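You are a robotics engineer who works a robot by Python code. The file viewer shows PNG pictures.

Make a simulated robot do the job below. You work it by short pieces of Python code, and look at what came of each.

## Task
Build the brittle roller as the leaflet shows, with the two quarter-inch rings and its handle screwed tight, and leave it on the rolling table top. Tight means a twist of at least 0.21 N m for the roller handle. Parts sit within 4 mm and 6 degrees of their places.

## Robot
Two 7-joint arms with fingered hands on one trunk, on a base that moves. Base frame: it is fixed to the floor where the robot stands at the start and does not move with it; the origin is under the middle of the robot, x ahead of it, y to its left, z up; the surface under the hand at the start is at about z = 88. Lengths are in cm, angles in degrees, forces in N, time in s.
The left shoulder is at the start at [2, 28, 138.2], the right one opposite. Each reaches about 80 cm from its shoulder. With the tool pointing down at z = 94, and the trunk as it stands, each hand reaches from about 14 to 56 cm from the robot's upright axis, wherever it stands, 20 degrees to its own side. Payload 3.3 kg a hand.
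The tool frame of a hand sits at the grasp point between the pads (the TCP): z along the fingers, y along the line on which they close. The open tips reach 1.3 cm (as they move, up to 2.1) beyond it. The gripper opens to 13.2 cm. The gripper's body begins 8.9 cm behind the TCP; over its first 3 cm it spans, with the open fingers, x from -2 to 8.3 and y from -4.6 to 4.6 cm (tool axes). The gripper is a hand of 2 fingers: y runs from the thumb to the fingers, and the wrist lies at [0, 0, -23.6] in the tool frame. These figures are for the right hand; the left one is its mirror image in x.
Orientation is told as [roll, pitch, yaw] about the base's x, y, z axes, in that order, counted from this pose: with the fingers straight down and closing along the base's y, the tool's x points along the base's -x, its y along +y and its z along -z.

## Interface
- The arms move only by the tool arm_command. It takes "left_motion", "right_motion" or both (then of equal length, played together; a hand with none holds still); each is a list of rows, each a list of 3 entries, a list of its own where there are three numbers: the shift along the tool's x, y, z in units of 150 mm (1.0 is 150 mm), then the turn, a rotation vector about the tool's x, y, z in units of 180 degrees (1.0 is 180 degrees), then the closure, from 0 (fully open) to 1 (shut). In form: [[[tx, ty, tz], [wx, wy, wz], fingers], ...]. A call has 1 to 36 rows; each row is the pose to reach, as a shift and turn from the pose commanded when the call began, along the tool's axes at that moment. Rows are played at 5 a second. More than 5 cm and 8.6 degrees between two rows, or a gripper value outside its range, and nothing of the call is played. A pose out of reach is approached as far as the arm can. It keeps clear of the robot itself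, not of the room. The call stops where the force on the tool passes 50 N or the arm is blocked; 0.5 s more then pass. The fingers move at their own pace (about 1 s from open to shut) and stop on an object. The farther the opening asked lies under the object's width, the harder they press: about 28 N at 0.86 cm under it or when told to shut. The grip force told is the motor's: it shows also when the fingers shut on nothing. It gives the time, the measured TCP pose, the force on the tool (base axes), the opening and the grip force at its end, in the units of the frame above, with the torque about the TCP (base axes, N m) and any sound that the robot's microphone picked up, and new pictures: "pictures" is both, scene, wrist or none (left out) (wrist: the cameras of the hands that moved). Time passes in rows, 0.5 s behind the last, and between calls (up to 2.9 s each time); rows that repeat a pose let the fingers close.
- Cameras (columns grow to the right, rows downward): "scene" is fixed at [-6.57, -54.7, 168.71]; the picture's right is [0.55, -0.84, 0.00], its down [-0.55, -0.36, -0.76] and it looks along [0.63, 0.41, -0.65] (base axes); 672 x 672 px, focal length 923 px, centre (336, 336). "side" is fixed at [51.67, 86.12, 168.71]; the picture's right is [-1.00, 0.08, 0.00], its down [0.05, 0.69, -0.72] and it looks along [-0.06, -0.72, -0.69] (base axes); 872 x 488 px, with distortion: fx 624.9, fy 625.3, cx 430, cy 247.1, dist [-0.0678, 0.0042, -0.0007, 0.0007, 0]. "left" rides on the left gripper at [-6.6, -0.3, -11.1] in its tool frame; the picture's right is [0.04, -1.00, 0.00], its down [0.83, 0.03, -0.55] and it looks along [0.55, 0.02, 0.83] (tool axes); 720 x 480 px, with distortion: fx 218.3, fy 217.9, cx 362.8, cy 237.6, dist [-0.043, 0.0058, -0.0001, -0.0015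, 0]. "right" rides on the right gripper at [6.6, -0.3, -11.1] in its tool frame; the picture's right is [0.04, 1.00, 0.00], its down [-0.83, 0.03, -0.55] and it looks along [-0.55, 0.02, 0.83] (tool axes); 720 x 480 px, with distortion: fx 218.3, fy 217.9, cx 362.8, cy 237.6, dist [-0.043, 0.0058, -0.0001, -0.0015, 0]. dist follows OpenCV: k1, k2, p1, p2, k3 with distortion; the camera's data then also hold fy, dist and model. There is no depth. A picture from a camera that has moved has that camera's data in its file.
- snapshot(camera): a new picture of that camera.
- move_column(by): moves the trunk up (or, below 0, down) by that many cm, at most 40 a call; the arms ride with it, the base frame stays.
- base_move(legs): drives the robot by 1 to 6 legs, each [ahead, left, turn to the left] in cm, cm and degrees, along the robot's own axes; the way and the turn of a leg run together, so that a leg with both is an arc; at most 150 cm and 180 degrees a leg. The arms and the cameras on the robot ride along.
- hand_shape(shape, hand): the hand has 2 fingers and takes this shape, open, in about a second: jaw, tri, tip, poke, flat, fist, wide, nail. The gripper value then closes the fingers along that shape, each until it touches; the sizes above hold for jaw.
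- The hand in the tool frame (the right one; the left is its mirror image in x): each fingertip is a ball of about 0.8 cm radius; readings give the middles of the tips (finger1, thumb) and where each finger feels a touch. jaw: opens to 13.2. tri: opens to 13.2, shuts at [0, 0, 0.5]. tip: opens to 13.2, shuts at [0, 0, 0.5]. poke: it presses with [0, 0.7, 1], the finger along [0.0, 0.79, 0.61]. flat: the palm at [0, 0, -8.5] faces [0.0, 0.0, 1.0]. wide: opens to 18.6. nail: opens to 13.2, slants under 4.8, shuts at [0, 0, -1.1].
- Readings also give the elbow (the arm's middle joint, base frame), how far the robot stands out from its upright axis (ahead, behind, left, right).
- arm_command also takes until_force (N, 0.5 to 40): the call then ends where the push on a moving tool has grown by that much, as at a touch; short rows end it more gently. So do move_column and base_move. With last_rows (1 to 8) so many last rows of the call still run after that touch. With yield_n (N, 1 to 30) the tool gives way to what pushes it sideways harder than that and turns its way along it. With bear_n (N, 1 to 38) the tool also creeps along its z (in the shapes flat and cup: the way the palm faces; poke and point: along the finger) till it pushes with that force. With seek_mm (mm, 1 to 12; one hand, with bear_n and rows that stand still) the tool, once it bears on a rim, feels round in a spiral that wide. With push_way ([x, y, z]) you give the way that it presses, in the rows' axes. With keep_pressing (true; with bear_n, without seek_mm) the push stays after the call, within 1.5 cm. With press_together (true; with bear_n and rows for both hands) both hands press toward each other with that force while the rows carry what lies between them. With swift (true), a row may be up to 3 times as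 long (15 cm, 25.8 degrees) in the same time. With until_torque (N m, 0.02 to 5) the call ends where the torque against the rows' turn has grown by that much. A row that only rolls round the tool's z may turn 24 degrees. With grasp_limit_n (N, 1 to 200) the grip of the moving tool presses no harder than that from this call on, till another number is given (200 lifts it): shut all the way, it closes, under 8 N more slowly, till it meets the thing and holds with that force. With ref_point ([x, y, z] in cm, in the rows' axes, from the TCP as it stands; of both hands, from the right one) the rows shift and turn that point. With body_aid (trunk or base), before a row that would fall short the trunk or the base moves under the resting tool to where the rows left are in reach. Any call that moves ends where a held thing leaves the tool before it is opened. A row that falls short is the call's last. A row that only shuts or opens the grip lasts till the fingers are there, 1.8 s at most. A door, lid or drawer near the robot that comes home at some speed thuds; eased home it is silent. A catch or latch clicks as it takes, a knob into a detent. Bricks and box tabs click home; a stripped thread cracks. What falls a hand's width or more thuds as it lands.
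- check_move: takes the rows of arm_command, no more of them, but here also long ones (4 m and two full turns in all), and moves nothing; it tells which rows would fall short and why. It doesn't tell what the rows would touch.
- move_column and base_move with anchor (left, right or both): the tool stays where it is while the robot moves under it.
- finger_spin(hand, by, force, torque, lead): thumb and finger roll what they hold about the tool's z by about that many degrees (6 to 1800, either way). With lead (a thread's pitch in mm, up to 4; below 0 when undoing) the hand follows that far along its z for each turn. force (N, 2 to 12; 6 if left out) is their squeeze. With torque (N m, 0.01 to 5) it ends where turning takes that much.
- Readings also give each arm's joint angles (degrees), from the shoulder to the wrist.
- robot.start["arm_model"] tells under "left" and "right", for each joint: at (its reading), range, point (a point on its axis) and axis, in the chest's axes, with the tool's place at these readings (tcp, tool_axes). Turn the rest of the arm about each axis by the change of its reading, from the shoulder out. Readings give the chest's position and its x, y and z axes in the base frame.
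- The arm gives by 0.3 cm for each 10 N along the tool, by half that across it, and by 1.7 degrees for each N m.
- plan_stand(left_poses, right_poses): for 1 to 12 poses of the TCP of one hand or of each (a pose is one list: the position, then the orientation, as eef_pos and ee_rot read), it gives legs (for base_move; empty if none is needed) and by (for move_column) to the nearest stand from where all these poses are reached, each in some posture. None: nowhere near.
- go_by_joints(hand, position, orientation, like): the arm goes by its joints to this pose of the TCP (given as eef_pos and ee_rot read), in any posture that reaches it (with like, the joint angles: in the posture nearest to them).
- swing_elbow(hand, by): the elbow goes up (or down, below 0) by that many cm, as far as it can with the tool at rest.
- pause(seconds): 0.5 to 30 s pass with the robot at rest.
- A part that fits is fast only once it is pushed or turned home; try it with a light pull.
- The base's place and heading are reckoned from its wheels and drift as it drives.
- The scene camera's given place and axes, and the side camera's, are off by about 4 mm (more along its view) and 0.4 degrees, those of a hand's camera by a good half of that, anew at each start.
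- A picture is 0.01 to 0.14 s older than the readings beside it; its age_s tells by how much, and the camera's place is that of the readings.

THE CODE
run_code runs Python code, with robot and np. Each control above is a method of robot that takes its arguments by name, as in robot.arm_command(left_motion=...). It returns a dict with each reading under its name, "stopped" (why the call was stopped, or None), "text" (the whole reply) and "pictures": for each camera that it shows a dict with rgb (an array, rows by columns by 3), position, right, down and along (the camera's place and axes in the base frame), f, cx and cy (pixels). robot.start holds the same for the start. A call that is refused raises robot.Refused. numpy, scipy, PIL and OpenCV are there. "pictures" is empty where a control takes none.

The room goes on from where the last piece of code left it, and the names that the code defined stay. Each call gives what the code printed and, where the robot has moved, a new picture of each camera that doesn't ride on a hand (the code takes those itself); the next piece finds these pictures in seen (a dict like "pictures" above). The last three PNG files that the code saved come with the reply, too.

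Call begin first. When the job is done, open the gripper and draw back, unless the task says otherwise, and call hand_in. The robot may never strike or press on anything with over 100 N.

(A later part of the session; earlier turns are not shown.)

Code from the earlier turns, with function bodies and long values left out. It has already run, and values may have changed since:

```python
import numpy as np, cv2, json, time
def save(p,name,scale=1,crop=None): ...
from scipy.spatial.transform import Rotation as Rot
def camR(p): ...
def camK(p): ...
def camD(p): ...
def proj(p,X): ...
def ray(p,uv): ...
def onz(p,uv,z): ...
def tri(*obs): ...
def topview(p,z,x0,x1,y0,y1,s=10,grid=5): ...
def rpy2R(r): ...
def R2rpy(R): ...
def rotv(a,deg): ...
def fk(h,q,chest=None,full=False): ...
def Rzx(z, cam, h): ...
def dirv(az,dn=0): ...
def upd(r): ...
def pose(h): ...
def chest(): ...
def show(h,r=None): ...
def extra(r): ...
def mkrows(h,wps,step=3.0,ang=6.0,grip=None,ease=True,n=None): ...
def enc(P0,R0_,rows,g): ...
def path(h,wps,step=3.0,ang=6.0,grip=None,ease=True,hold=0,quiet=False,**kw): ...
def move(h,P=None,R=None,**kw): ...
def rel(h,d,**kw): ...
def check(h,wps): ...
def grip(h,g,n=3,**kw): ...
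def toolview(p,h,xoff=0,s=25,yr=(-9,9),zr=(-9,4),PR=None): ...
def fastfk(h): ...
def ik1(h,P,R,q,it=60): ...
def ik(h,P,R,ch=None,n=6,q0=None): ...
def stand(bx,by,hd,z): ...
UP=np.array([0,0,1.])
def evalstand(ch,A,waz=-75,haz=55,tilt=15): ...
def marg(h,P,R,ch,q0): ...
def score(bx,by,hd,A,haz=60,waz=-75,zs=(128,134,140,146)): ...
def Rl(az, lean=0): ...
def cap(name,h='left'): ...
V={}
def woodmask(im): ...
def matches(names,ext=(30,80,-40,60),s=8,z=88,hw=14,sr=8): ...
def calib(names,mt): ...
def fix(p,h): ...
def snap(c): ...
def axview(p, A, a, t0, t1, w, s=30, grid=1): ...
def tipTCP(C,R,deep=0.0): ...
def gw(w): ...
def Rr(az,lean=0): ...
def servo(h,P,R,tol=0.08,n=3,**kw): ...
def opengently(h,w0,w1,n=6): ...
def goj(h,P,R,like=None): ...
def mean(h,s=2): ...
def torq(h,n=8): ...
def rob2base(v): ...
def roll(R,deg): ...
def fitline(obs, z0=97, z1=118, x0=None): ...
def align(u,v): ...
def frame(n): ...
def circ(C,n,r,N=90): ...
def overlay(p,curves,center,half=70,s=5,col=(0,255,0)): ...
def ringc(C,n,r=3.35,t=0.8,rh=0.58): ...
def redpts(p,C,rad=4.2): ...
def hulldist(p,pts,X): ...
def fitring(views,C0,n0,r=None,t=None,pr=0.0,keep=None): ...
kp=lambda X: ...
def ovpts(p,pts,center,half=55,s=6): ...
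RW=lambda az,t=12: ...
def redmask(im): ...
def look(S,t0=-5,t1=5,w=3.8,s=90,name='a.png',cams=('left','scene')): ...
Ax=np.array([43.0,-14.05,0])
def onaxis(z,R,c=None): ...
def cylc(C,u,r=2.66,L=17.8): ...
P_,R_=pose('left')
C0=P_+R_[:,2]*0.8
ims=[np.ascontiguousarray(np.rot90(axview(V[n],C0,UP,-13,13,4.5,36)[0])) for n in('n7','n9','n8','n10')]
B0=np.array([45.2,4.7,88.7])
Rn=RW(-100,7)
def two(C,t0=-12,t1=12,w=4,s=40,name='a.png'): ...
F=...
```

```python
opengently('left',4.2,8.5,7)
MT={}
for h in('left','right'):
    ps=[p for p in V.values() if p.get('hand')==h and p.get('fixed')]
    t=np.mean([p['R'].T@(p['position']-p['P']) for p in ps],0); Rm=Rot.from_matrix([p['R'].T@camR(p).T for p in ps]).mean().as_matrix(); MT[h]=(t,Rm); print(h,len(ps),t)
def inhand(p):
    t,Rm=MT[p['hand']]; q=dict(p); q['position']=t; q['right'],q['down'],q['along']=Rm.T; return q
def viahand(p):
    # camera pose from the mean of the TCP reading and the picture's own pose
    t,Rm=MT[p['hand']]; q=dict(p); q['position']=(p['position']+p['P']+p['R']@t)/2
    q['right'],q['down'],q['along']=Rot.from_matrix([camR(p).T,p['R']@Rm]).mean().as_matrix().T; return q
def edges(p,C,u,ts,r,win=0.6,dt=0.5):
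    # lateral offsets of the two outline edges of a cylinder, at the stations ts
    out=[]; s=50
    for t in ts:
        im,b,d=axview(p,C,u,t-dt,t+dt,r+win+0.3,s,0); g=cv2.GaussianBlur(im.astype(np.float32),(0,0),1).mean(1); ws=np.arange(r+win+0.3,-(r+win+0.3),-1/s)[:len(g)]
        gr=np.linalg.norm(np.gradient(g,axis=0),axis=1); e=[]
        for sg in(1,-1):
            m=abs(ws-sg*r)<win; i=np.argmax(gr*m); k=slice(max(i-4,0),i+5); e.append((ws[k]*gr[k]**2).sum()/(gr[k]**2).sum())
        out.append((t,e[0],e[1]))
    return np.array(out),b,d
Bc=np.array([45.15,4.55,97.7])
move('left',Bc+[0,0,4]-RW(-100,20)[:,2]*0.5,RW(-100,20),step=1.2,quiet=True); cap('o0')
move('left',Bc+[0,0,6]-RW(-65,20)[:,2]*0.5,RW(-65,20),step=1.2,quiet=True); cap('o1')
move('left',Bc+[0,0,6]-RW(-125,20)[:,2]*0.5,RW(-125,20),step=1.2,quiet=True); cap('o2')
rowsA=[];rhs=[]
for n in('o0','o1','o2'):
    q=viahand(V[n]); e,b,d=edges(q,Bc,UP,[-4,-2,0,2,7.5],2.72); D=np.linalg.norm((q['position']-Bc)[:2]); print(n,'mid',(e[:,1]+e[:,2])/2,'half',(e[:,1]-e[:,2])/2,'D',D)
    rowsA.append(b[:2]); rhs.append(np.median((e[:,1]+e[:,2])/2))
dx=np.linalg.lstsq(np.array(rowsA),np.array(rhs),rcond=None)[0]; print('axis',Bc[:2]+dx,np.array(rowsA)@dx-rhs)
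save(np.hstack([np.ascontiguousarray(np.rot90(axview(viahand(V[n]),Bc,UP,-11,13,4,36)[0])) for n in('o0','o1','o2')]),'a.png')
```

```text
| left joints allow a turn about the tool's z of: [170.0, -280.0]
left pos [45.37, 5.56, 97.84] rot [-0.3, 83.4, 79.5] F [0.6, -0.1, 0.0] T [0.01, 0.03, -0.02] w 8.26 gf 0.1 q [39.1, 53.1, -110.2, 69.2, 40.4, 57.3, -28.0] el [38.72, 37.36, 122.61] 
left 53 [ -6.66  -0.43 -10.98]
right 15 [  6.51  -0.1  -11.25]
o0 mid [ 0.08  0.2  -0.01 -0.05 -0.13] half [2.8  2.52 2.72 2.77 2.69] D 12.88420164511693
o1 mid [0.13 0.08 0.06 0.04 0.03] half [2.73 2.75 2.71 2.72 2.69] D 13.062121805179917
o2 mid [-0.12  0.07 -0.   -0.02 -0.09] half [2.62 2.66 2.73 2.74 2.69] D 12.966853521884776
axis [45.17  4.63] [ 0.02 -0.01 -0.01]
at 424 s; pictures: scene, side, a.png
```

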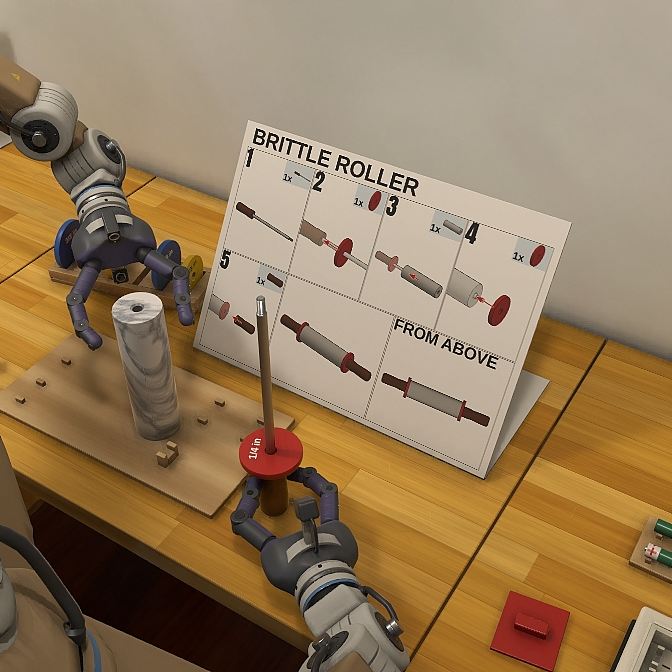

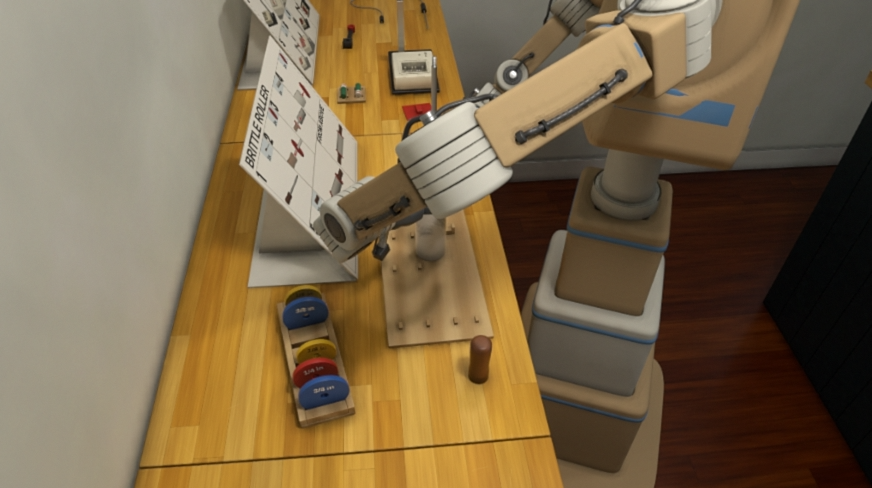

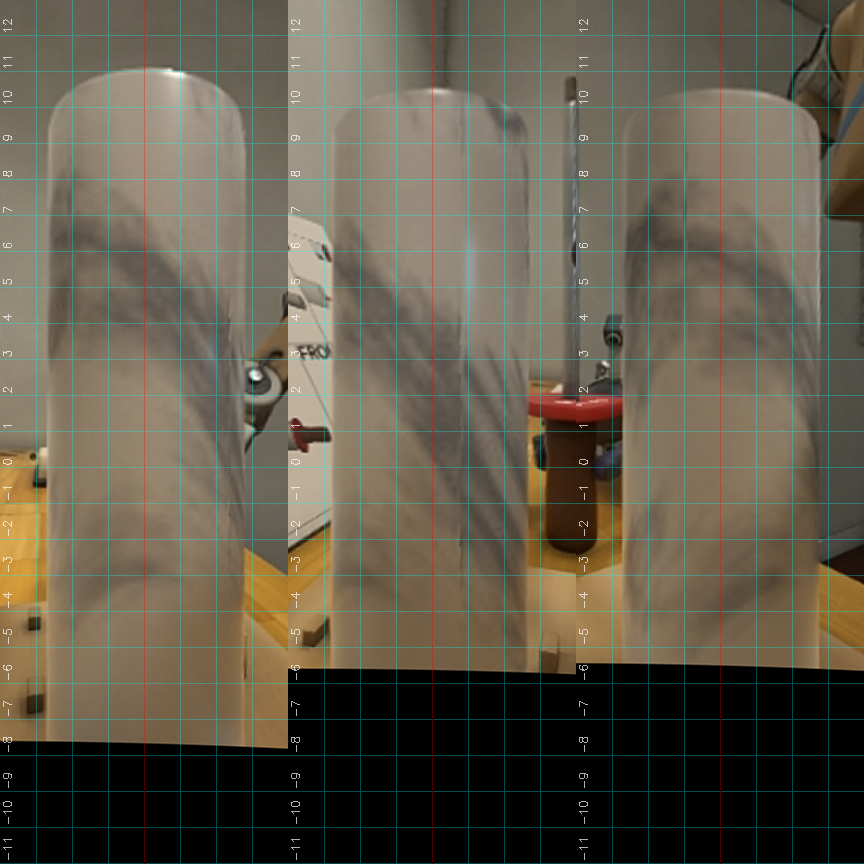

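```python
Bc=np.array([45.17,4.6,97.75]); Rn=RW(-97,20); Pn=Bc+[0,0,3.5]-Rn[:,2]*0.45
move('left',Pn,Rn,step=1.2,quiet=True); servo('left',Pn,Rn)
grip('left',gw(5.8),2); grip('left',1.0,4)
cap('o3')
r=check('left',[([44.5,-3,132.5],Rn),([43,-13.6,132.5],Rn),([43,-13.6,109.5],Rn)])
rel('left',[0,0,2],step=0.3); mean('left',1); torq('left',4); cap('o4')
two(Bc+[0,0,1.9])
save(np.hstack([V[n]['rgb'][0:400,280:440] for n in('o3','o4')]),'b.png',2.5)
```

```text
left pos [45.16, 5.11, 101.25] rot [0.2, 69.9, 83.1] F [0.4, -0.1, 0.5] T [-0.02, 0.0, -0.02] w 8.26 gf 0.0 q [57.8, 68.4, -115.6, 99.9, 11.2, 34.4, -43.1] el [39.33, 42.33, 130.42] 
   | left joints allow a turn about the tool's z of: [130.0, -220.0]
left pos [45.17, 5.1, 101.24] rot [0.1, 69.9, 83.1] F [0.4, -0.5, -0.3] T [0.03, -0.02, 0.01] w 5.88 gf 0.1 q [57.8, 68.4, -115.6, 99.9, 11.2, 34.4, -43.1] el [39.33, 42.33, 130.42] 
   tips [[-0.05, 3.77, 0.5], [0.06, -3.69, 0.56]]
   | left joints allow a turn about the tool's z of: [130.0, -220.0]
left pos [45.16, 4.99, 101.24] rot [0.2, 69.9, 83.3] F [0.8, -1.6, -0.6] T [-0.01, -0.01, 0.07] w 4.85 gf 27.8 q [57.7, 68.4, -115.6, 100.0, 11.3, 34.2, -43.1] el [39.33, 42.33, 130.42] 
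   tips [[0.04, 3.23, 0.54], [-0.09, -3.1, 0.37]]
10 every row is in reach
left fingertips at the last pose, as now bent (base frame): [[39.7, -13.6, 109.4], [46.0, -14.3, 109.5]]
   | left joints allow a turn about the tool's z of: [130.0, -220.0]
left pos [45.19, 5.09, 103.29] rot [-0.5, 70.1, 82.7] F [-0.3, 0.4, -10.2] T [0.03, -0.04, 0.0] w 4.85 gf 28.0 q [60.5, 71.2, -115.0, 104.1, 8.3, 33.2, -43.2] el [38.63, 43.06, 131.66] 
mean F [  0.05   0.09 -10.19] T [0.05 0.   0.02] w 4.85 gf 27.9
torque [ 0.04 -0.03 -0.  ] [0.03 0.02 0.03]
last_left [ 0.99 -0.15  0.  ]
last_scene [-0.75  0.66  0.  ]
at 435 s; pictures: scene, side, a.png, b.png
```

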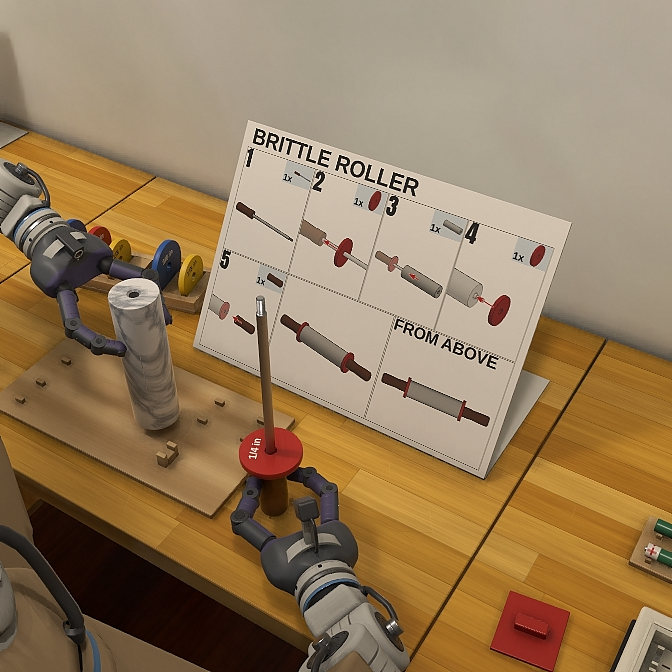

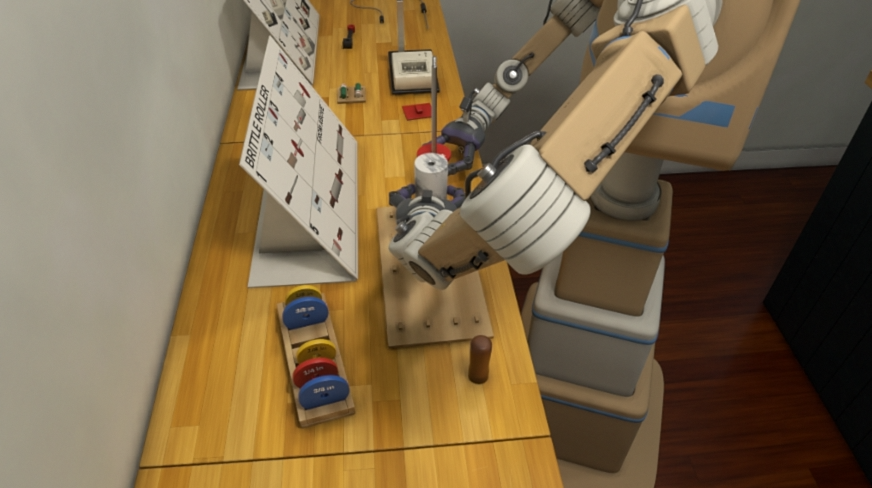

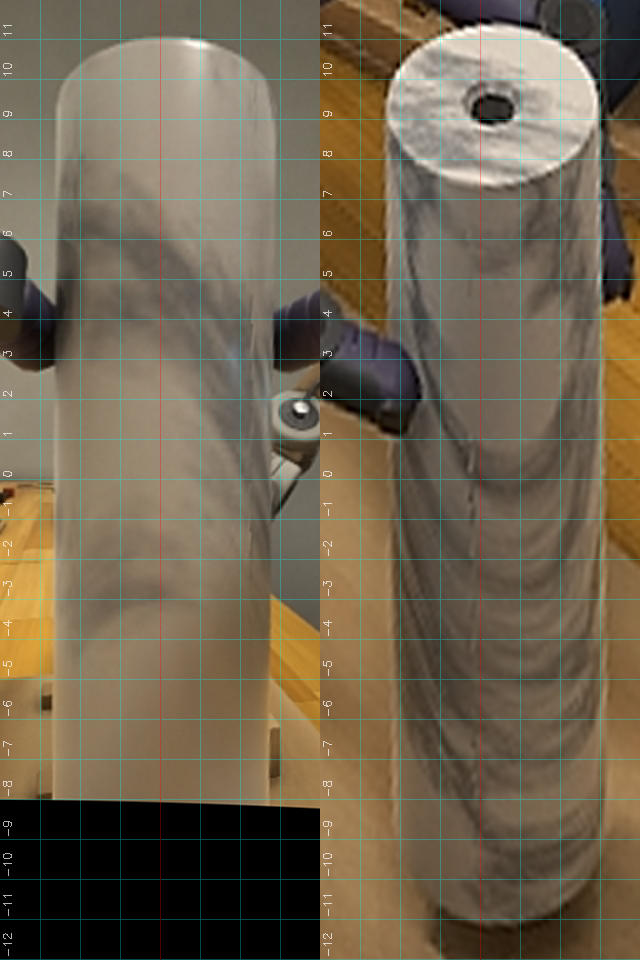

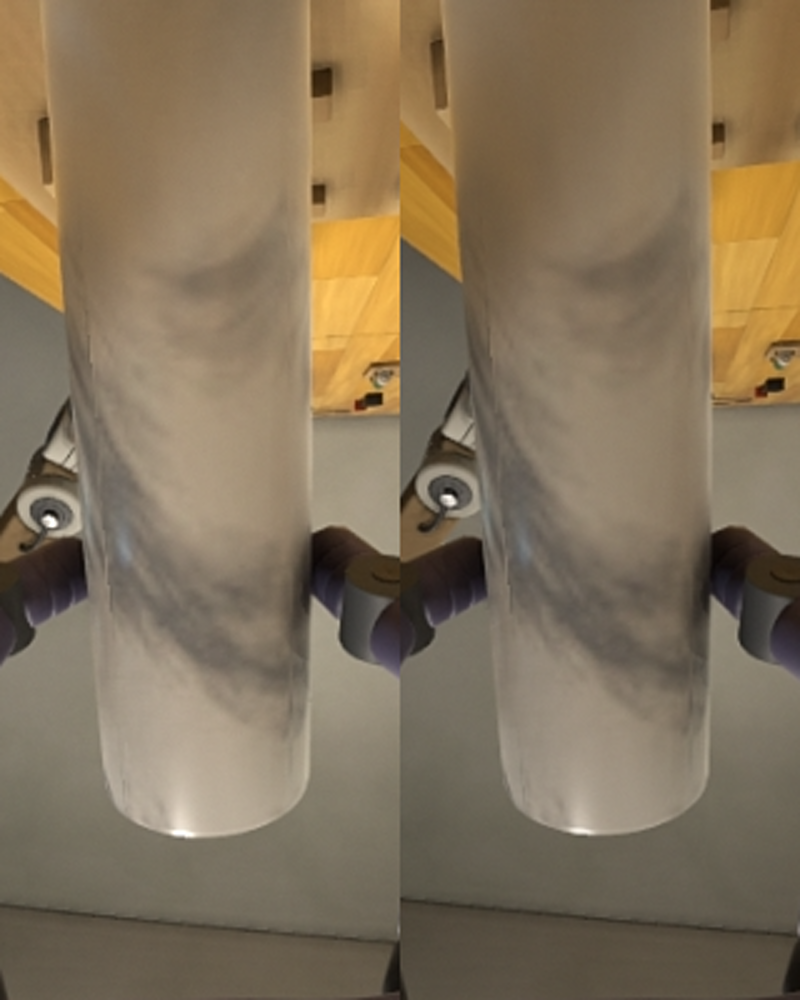

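```python
Rn=RW(-97,20)
move('left',[47.5,-3,132.7],Rn,step=2); servo('left',np.array([47.5,-3,132.7]),Rn,n=1)
S=np.array([43.0,-14.05,117.6])
look(S,-4,4,w=3,name='a.png')
P_,R_=pose('left'); two(P_+R_[:,2]*0.45+[0,0,-3.55],name='b.png')
```

```text
| left joints allow a turn about the tool's z of: [170.0, -170.0]
left pos [47.52, -3.13, 132.67] rot [-0.5, 69.9, 82.3] F [0.1, 0.3, -10.2] T [0.0, 0.02, -0.03] w 4.8 gf 27.8 q [100.7, 74.6, -89.2, 125.9, -25.5, 25.6, -0.1] el [39.89, 43.33, 140.37] 
left pos [47.49, -3.02, 132.72] rot [-0.2, 70.0, 82.8] F [1.3, 0.3, -10.5] T [0.04, -0.02, -0.01] w 4.8 gf 27.7 q [100.8, 75.1, -89.1, 126.6, -25.6, 25.1, 0.2] el [39.62, 43.53, 140.11] 
left b [ 0.97 -0.26  0.  ] u0 270
scene b [-0.63  0.77  0.  ] u0 270
last_left [ 0.99 -0.14  0.  ]
last_scene [-0.69  0.73  0.  ]
at 440 s; pictures: scene, side, a.png, b.png
```

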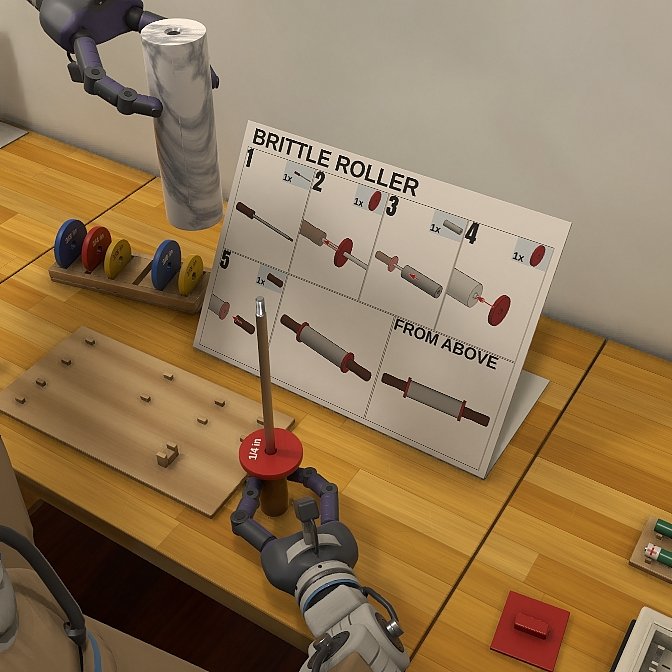

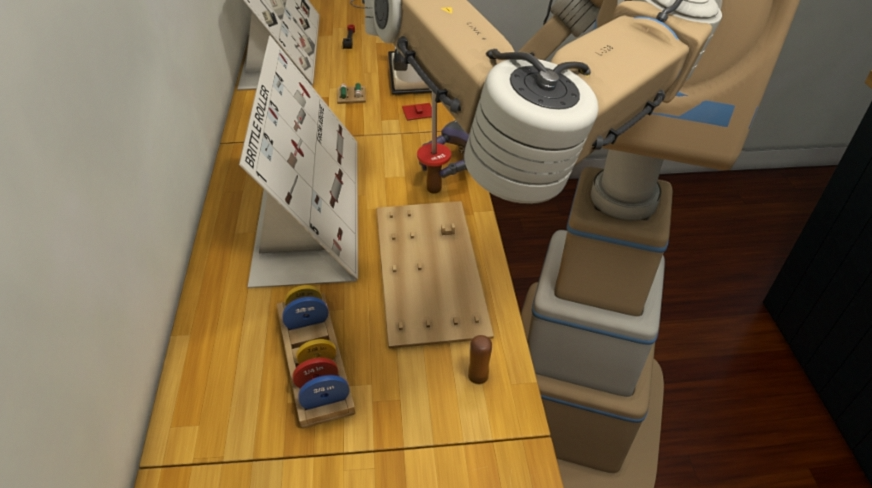

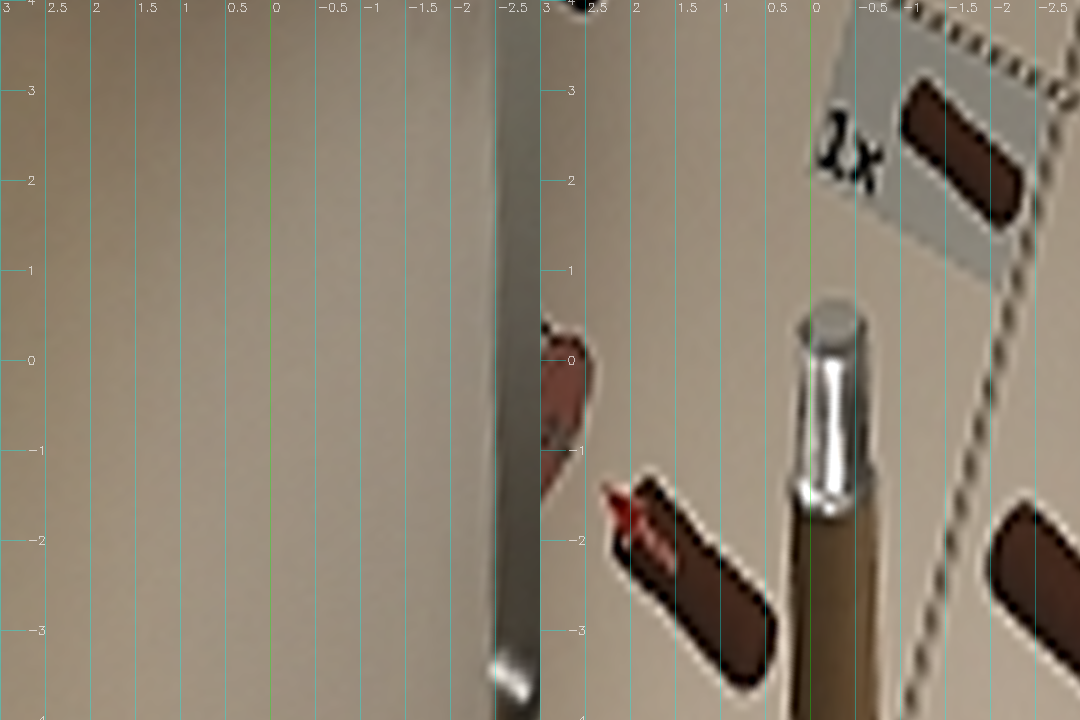

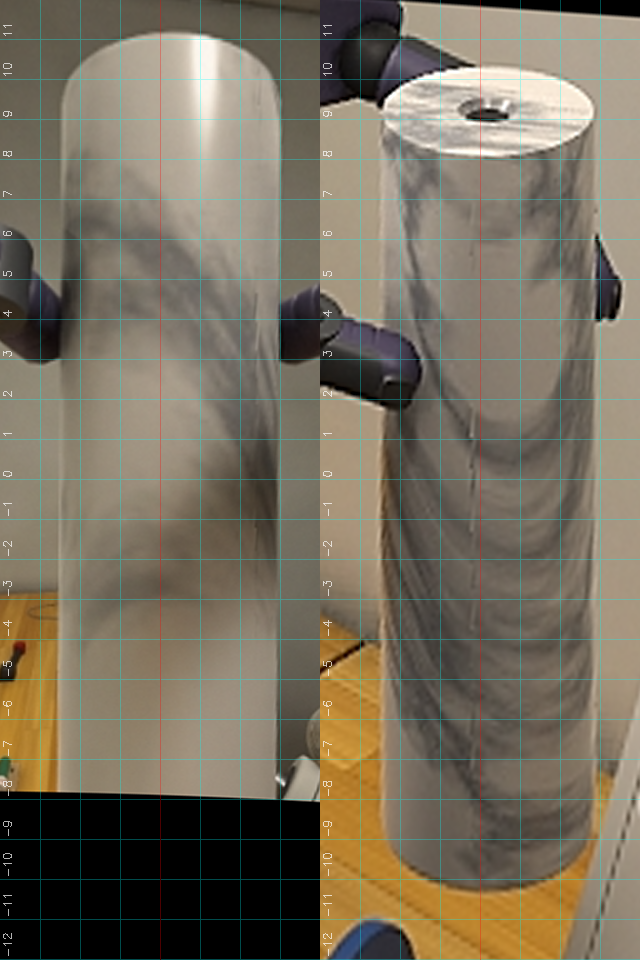

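```python
move('left',[49.5,-11,132.6],Rn,step=1.5)
look(S,-4,2,w=1.5,name='a.png',cams=('left','scene','side'))
Pt=np.array([43.15,-14.0,132.55])-Rn[:,2]*0.48
move('left',Pt,Rn,step=1); 
look(S,-3,9,w=3.3,s=70,name='b.png',cams=('left','scene','side'))
```

```text
| left joints allow a turn about the tool's z of: [180.0, -170.0]
left pos [49.52, -10.84, 132.45] rot [-0.1, 70.0, 82.8] F [-0.2, 0.7, -9.5] T [0.06, -0.01, 0.0] w 4.8 gf 28.1 q [98.4, 58.4, -89.6, 117.7, -23.5, 17.1, 1.4] el [44.9, 36.76, 141.14] 
left b [ 0.88 -0.48  0.  ] u0 135.0
scene b [-0.63  0.77  0.  ] u0 135.0
side b [ 1.   -0.09  0.  ] u0 135.0
   | left joints allow a turn about the tool's z of: [180.0, -160.0]
left pos [42.99, -13.75, 133.01] rot [0.9, 70.1, 84.1] F [0.2, -0.1, -10.2] T [0.06, -0.03, 0.02] w 4.8 gf 27.6 q [99.9, 54.2, -88.5, 129.4, -23.3, 3.3, 10.0] el [45.94, 35.06, 141.75] 
left b [ 0.99 -0.16  0.  ] u0 231.0
scene b [-0.63  0.77  0.  ] u0 231.0
side b [ 1.   -0.09  0.  ] u0 231.0
at 445 s; pictures: scene, side, a.png, b.png
```

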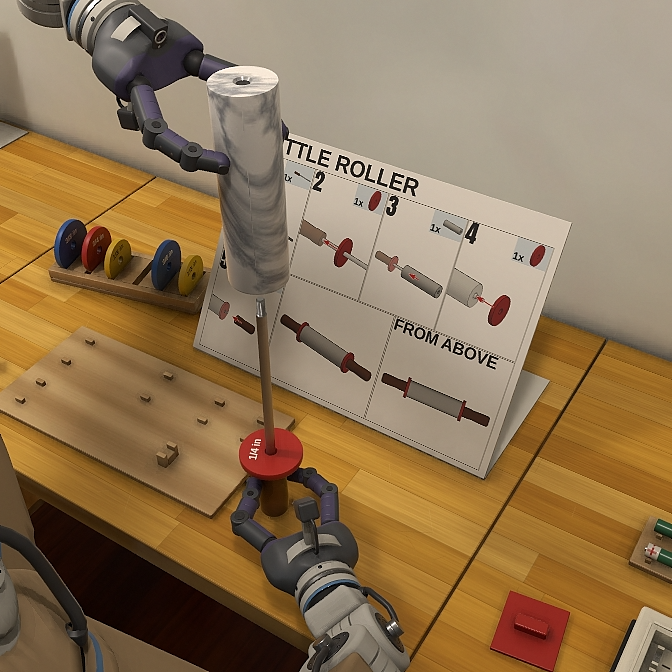

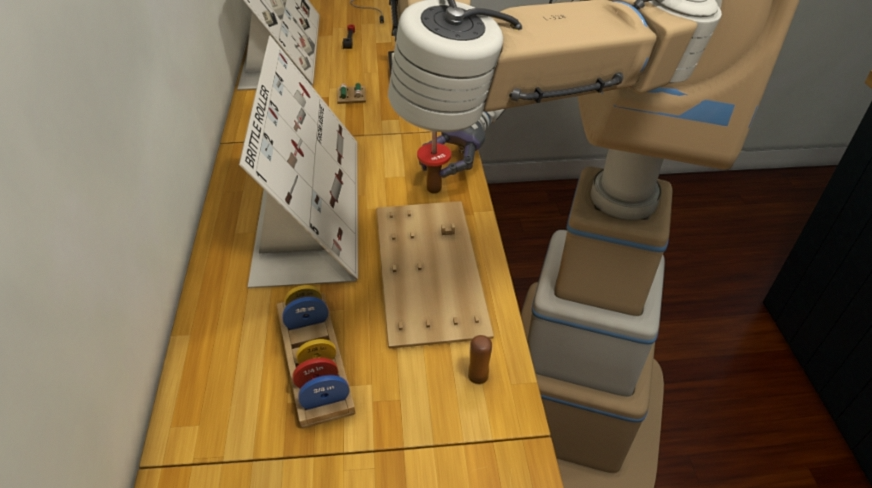

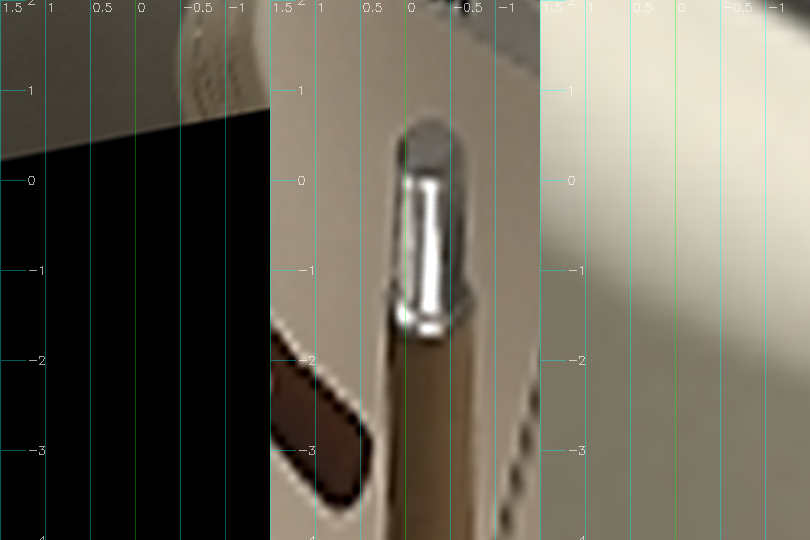

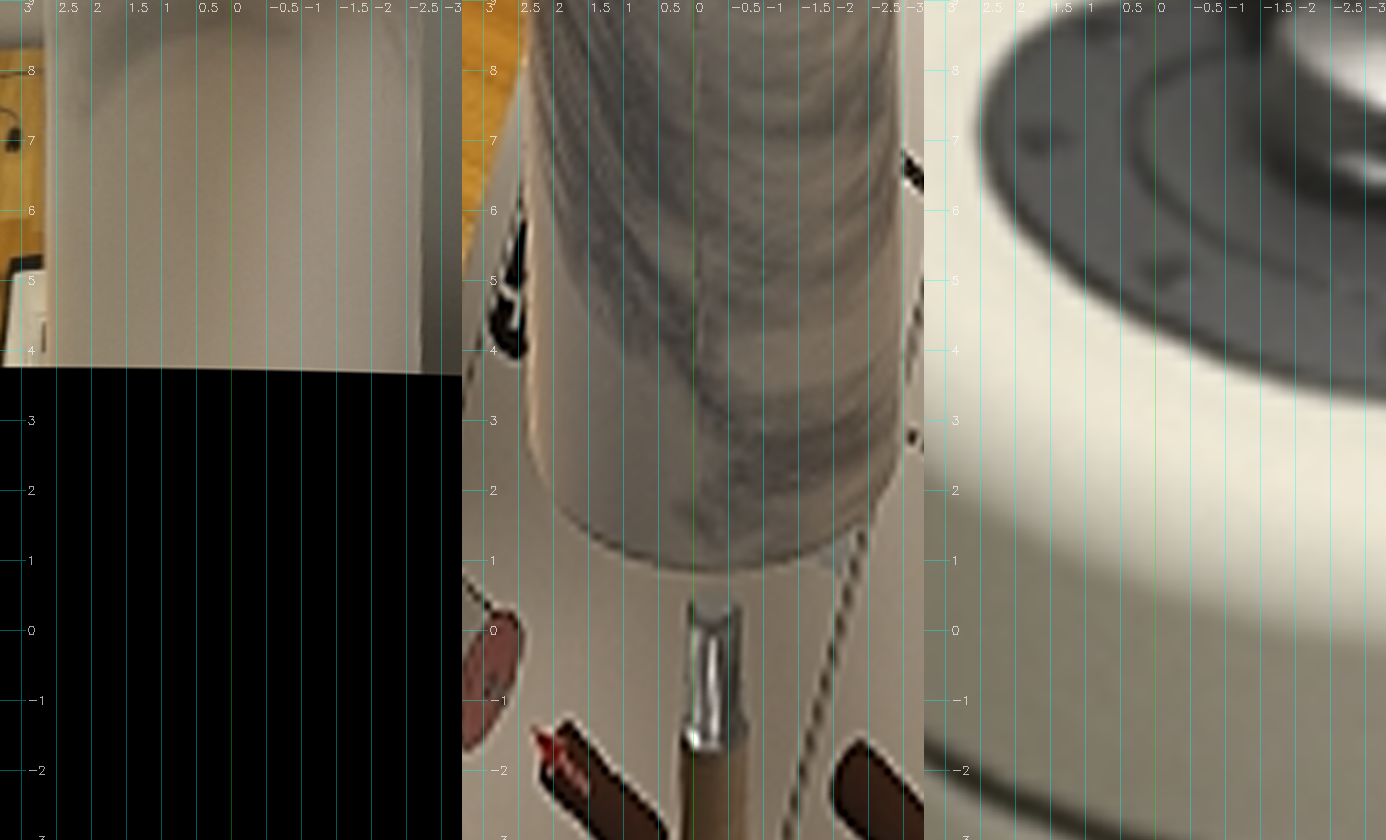

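```python
rel('left',[0.1,0.08,-2.0],step=0.6,quiet=True); show('left')
r=rel('left',[0,0,-4.0],step=0.15,until_force=4,ease=False)
mean('left',1); mean('right',1)
look(S,-8,5,w=3.3,s=70,name='b.png',cams=('scene',))
```

```text
left pos [43.14, -13.69, 131.01] rot [1.1, 70.1, 84.1] F [0.1, -0.3, -10.4] T [0.08, -0.03, 0.01] w 4.8 gf 27.8 q [97.1, 54.5, -90.4, 129.4, -21.2, 2.1, 6.3] el [46.01, 35.2, 141.0] 
   | left joints allow a turn about the tool's z of: [170.0, -170.0]
left pos [43.13, -13.52, 126.93] rot [1.1, 70.1, 84.1] F [-0.3, 0.7, -11.5] T [0.01, -0.03, 0.01] w 4.8 gf 27.5 q [90.7, 54.6, -93.1, 129.1, -17.6, -0.2, -1.2] el [45.94, 35.02, 138.06] 
mean F [  0.06  -0.29 -10.28] T [ 0.01 -0.03 -0.02] w 4.76 gf 27.8
mean F [-0.27 -0.09  0.78] T [ 0.   -0.01  0.02] w 2.76 gf 27.2
scene b [-0.63  0.77  0.  ] u0 231.0
at 454 s; pictures: scene, side, b.png
```

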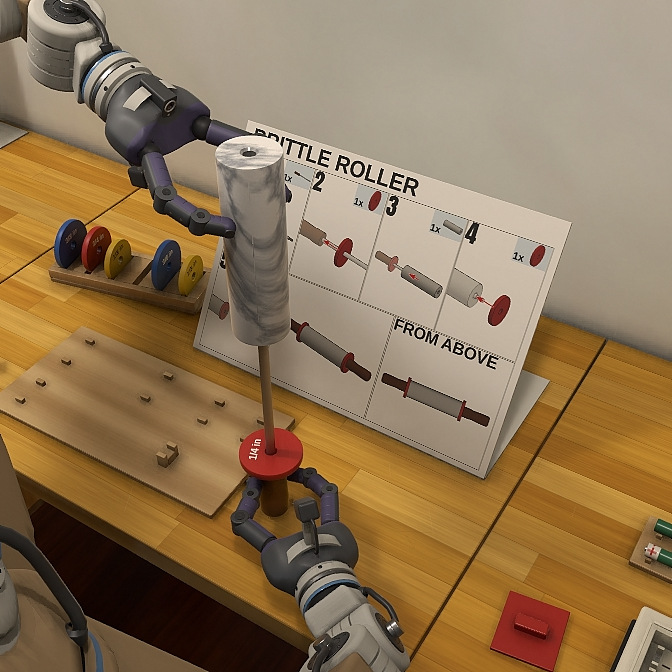

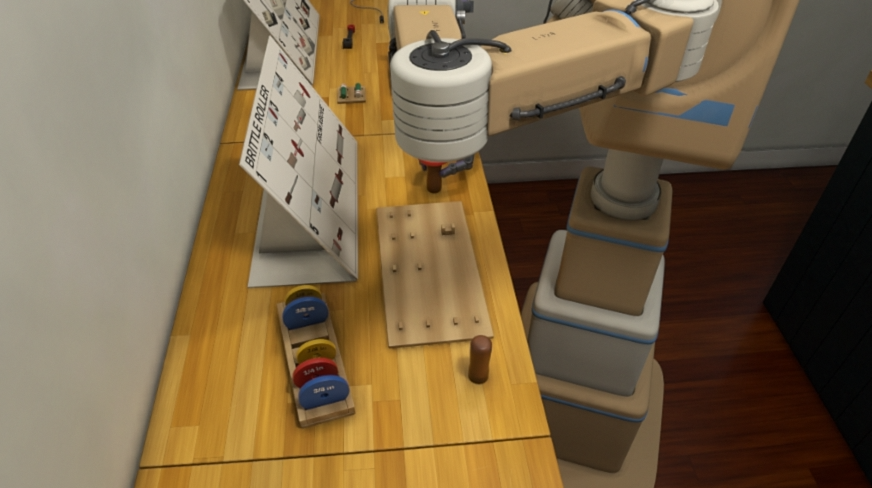

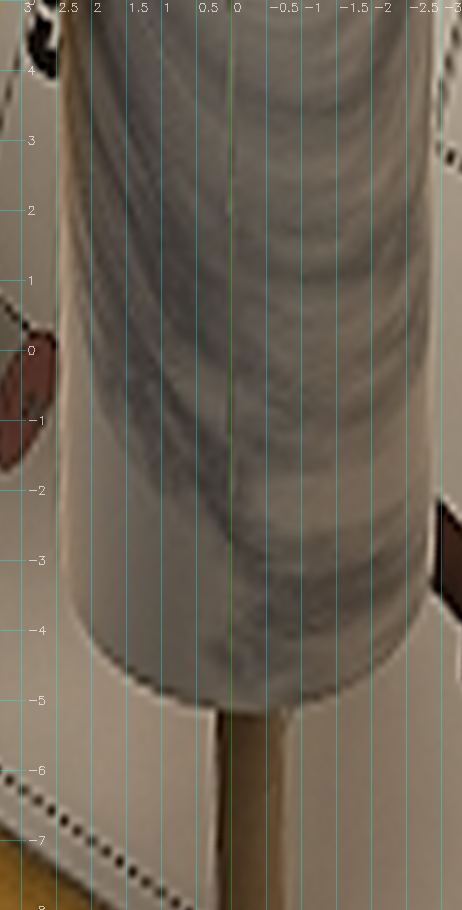

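```python
Pq=np.array([43.05,-14.05,111.2])-Rn[:,2]*0.48
r=move('left',Pq,Rn,step=0.45,until_force=5,ease=False)
mean('left',1); mean('right',1); show('right')
look(Ax+[0,0,97.3],-4,6,w=3.6,s=70,name='b.png',cams=('right','scene'))
```

```text
| left joints allow a turn about the tool's z of: [150.0, -200.0]
left pos [43.25, -13.67, 111.51] rot [0.1, 69.6, 83.2] F [-0.7, 0.5, -10.3] T [0.07, -0.03, 0.0] w 4.76 gf 28.2 q [68.7, 49.5, -103.1, 116.0, -1.7, 1.1, -27.5] el [45.22, 33.4, 129.79] 
mean F [  0.03   0.16 -10.2 ] T [ 0.07 -0.01  0.03] w 4.76 gf 27.5
mean F [-0.38 -0.15  1.05] T [-0.01 -0.01  0.  ] w 2.76 gf 28.0
right pos [42.9, -14.48, 93.08] rot [-0.6, 82.9, -125.6] F [0.1, -0.4, 1.0] T [-0.01, -0.01, 0.0] w 2.76 gf 28.0 q [30.8, 17.2, -78.5, 55.7, -5.5, 38.7, 119.7] el [9.91, -41.04, 113.87] 
right b [-0.81  0.58  0.  ] u0 252.0
scene b [-0.63  0.77  0.  ] u0 252.0
at 464 s; pictures: scene, side, b.png
```

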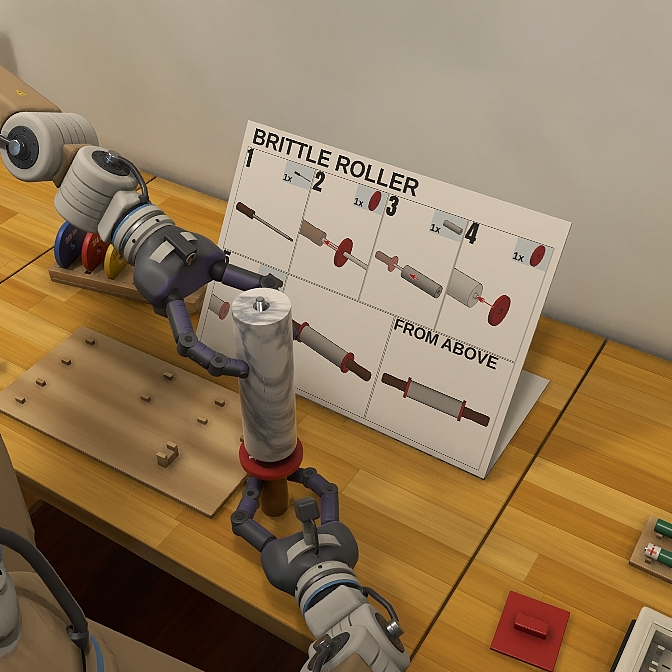

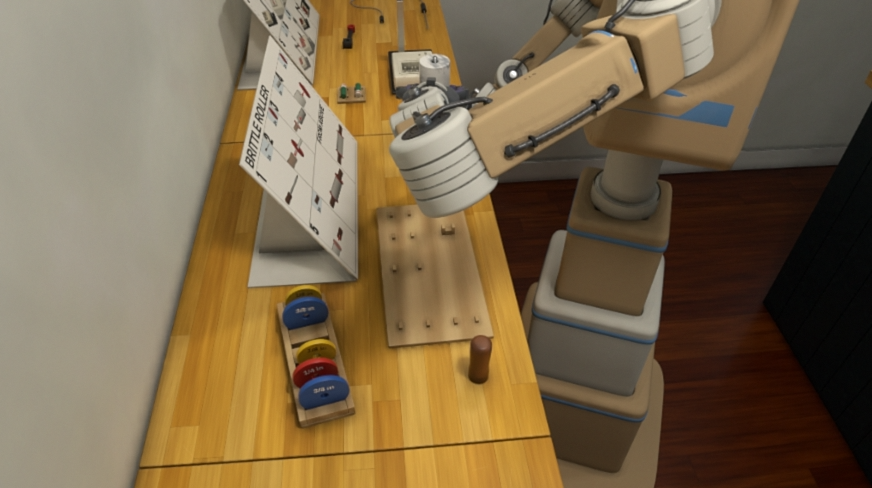

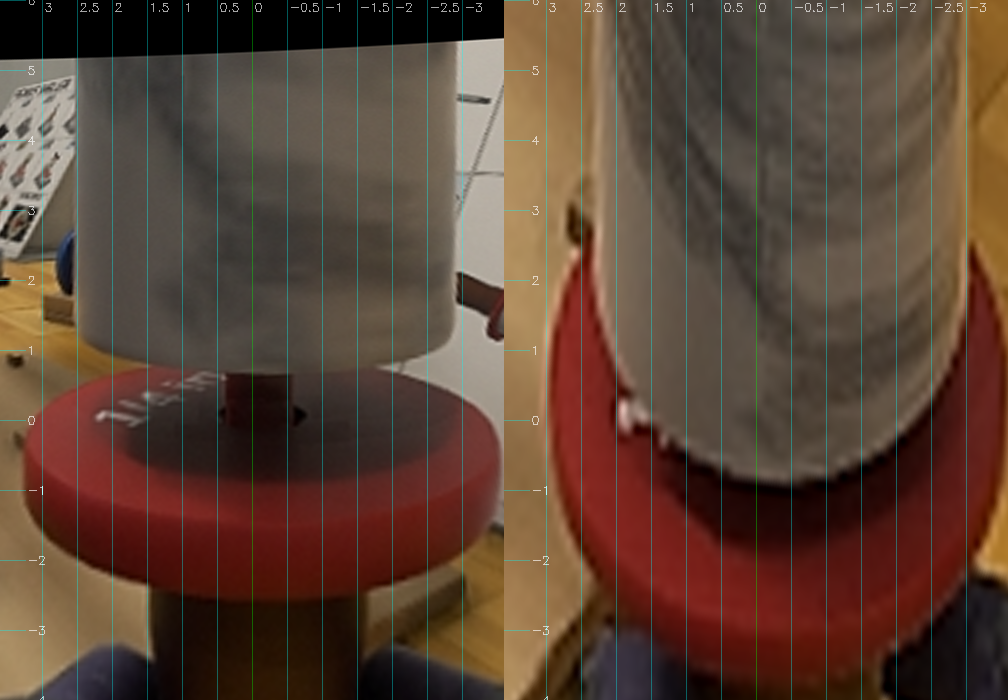

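```python
r=rel('left',[0,0,-2.0],step=0.1,until_force=7,ease=False)
F,T=mean('left',1)
for i in range(5):
    if F[2]>-2: break
    rel('left',[0,0,-0.08],step=0.1,ease=False,quiet=True); F,T=mean('left',1)
show('left'); mean('right',1); torq('right',4)
look(Ax+[0,0,97.3],-4,6,w=3.6,s=70,name='b.png',cams=('right','scene'))
two(Ax+[0,0,106.2],t0=-12,t1=13)
```

```text
| left joints allow a turn about the tool's z of: [150.0, -210.0]
   | stopped in row 19 (left hand): the force on the tool changed by as much as was asked; the commanded pose now lies on the row's line, as far along as the tool got
left pos [43.37, -13.62, 110.05] rot [-0.2, 69.9, 82.8] F [-0.2, 0.3, -4.3] T [0.02, 0.04, -0.02] w 4.76 gf 27.7 q [66.3, 48.9, -103.4, 113.8, -0.2, 2.3, -29.7] el [45.24, 33.19, 129.31] STOPPED: stopped in row 19 (left hand): the force on the tool changed by as much as was asked; the commanded pose now lies on the row's line, as far along as the tool got
mean F [ 0.24 -0.28 -6.21] T [ 0.05 -0.01  0.03] w 4.76 gf 28.5
mean F [ 0.2  -0.01 -4.85] T [ 0.04  0.02 -0.03] w 4.76 gf 28.1
mean F [ 0.02  0.45 -4.58] T [0.01 0.   0.  ] w 4.76 gf 27.6
mean F [ 0.32  0.18 -0.55] T [ 0.01 -0.01  0.01] w 4.76 gf 27.8
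left pos [43.22, -13.68, 110.04] rot [-0.4, 70.1, 82.6] F [1.6, 0.6, -0.6] T [0.01, -0.01, 0.01] w 4.76 gf 27.8 q [66.1, 48.7, -103.3, 113.8, -0.1, 2.2, -29.9] el [45.22, 33.28, 129.01] 
mean F [-0.13 -0.03 -0.1 ] T [ 0.01  0.   -0.01] w 2.76 gf 28.0
torque [-0.02 -0.02  0.  ] [0.02 0.02 0.01]
right b [-0.81  0.58  0.  ] u0 252.0
scene b [-0.63  0.77  0.  ] u0 252.0
last_left [ 0.99 -0.17  0.  ]
last_scene [-0.63  0.77  0.  ]
at 476 s; pictures: scene, side, b.png, a.png
```

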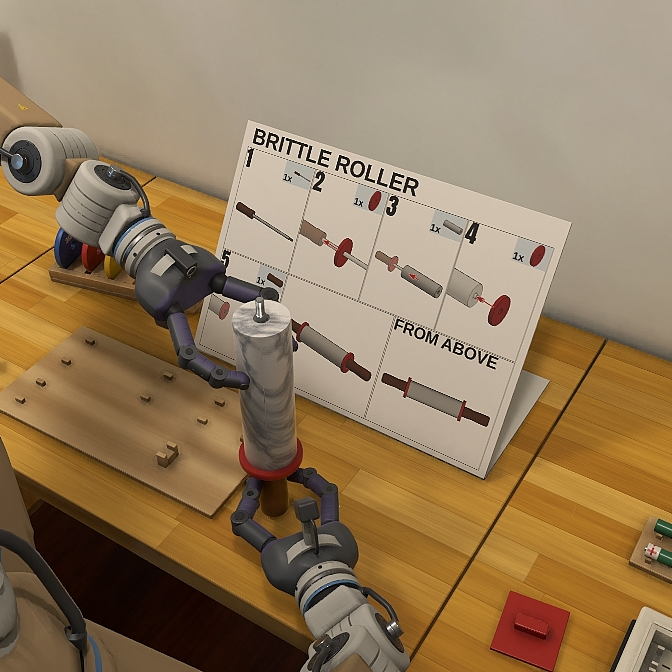

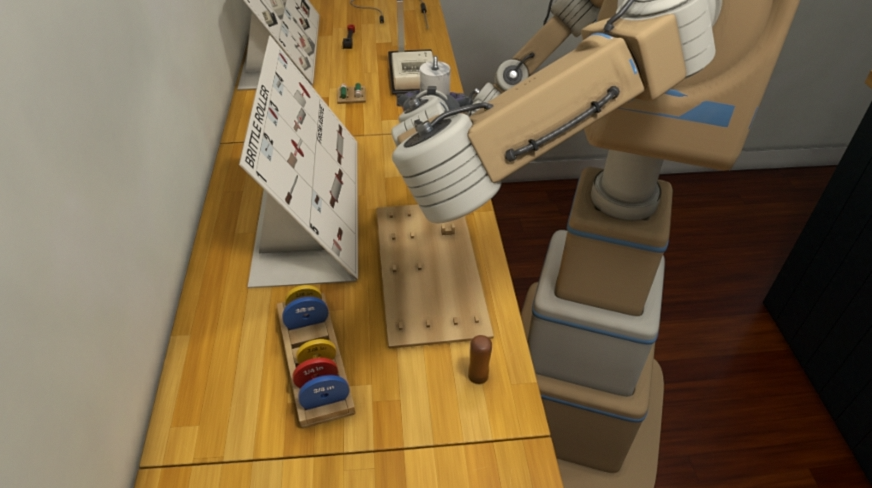

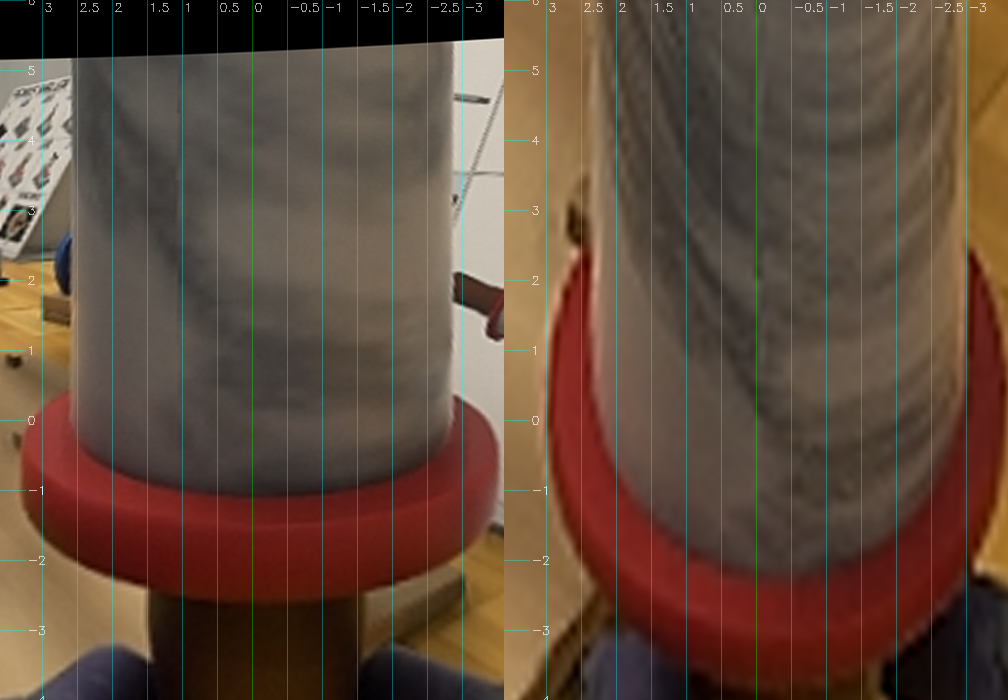

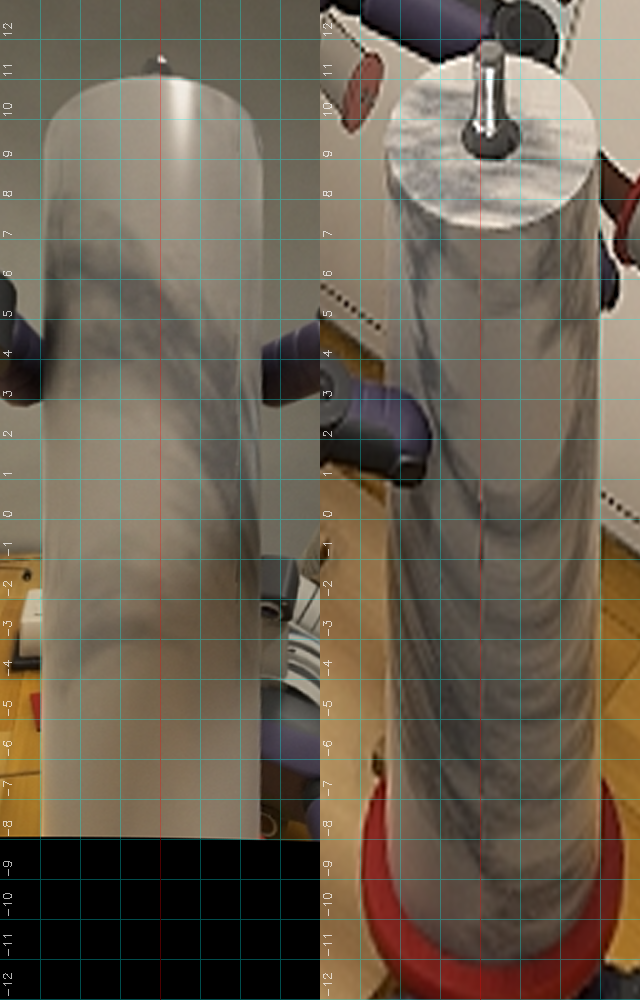

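```python
rel('right',[0,0,-0.1],step=0.05,ease=False,quiet=True); mean('right',1)
grip('left',1.0,3,grasp_limit_n=6)
opengently('left',4.8,6.2,5); s1=snap('scene')
mean('right',3); s2=snap('scene')
save(np.hstack([np.ascontiguousarray(np.rot90(axview(s,Ax+[0,0,106.2],UP,-12,13,4,36)[0])) for s in(V['last_scene'],s1,s2)]),'a.png')
```

```text
mean F [-0.1  -0.99  2.04] T [ 0.02  0.   -0.02] w 2.76 gf 28.4
   | left joints allow a turn about the tool's z of: [150.0, -210.0]
left pos [43.21, -13.67, 110.05] rot [-0.4, 70.1, 82.6] F [-0.3, 0.6, 0.7] T [0.01, 0.0, 0.02] w 4.87 gf 6.5 q [66.1, 48.8, -103.3, 113.8, -0.1, 2.2, -29.9] el [45.22, 33.28, 129.01] 
   tips [[0.04, 3.23, 0.54], [0.0, -3.3, 0.51]]
   | left joints allow a turn about the tool's z of: [150.0, -210.0]
left pos [43.19, -13.66, 110.05] rot [-0.4, 70.1, 82.6] F [-0.1, 0.1, 0.6] T [-0.03, 0.0, 0.02] w 6.12 gf 0.1 q [66.1, 48.8, -103.3, 113.8, -0.1, 2.2, -29.9] el [45.13, 33.25, 129.27] 
mean F [ 0.15 -0.34  2.29] T [ 0.06  0.01 -0.02] w 2.76 gf 28.3
at 483 s; pictures: scene, side, a.png
```

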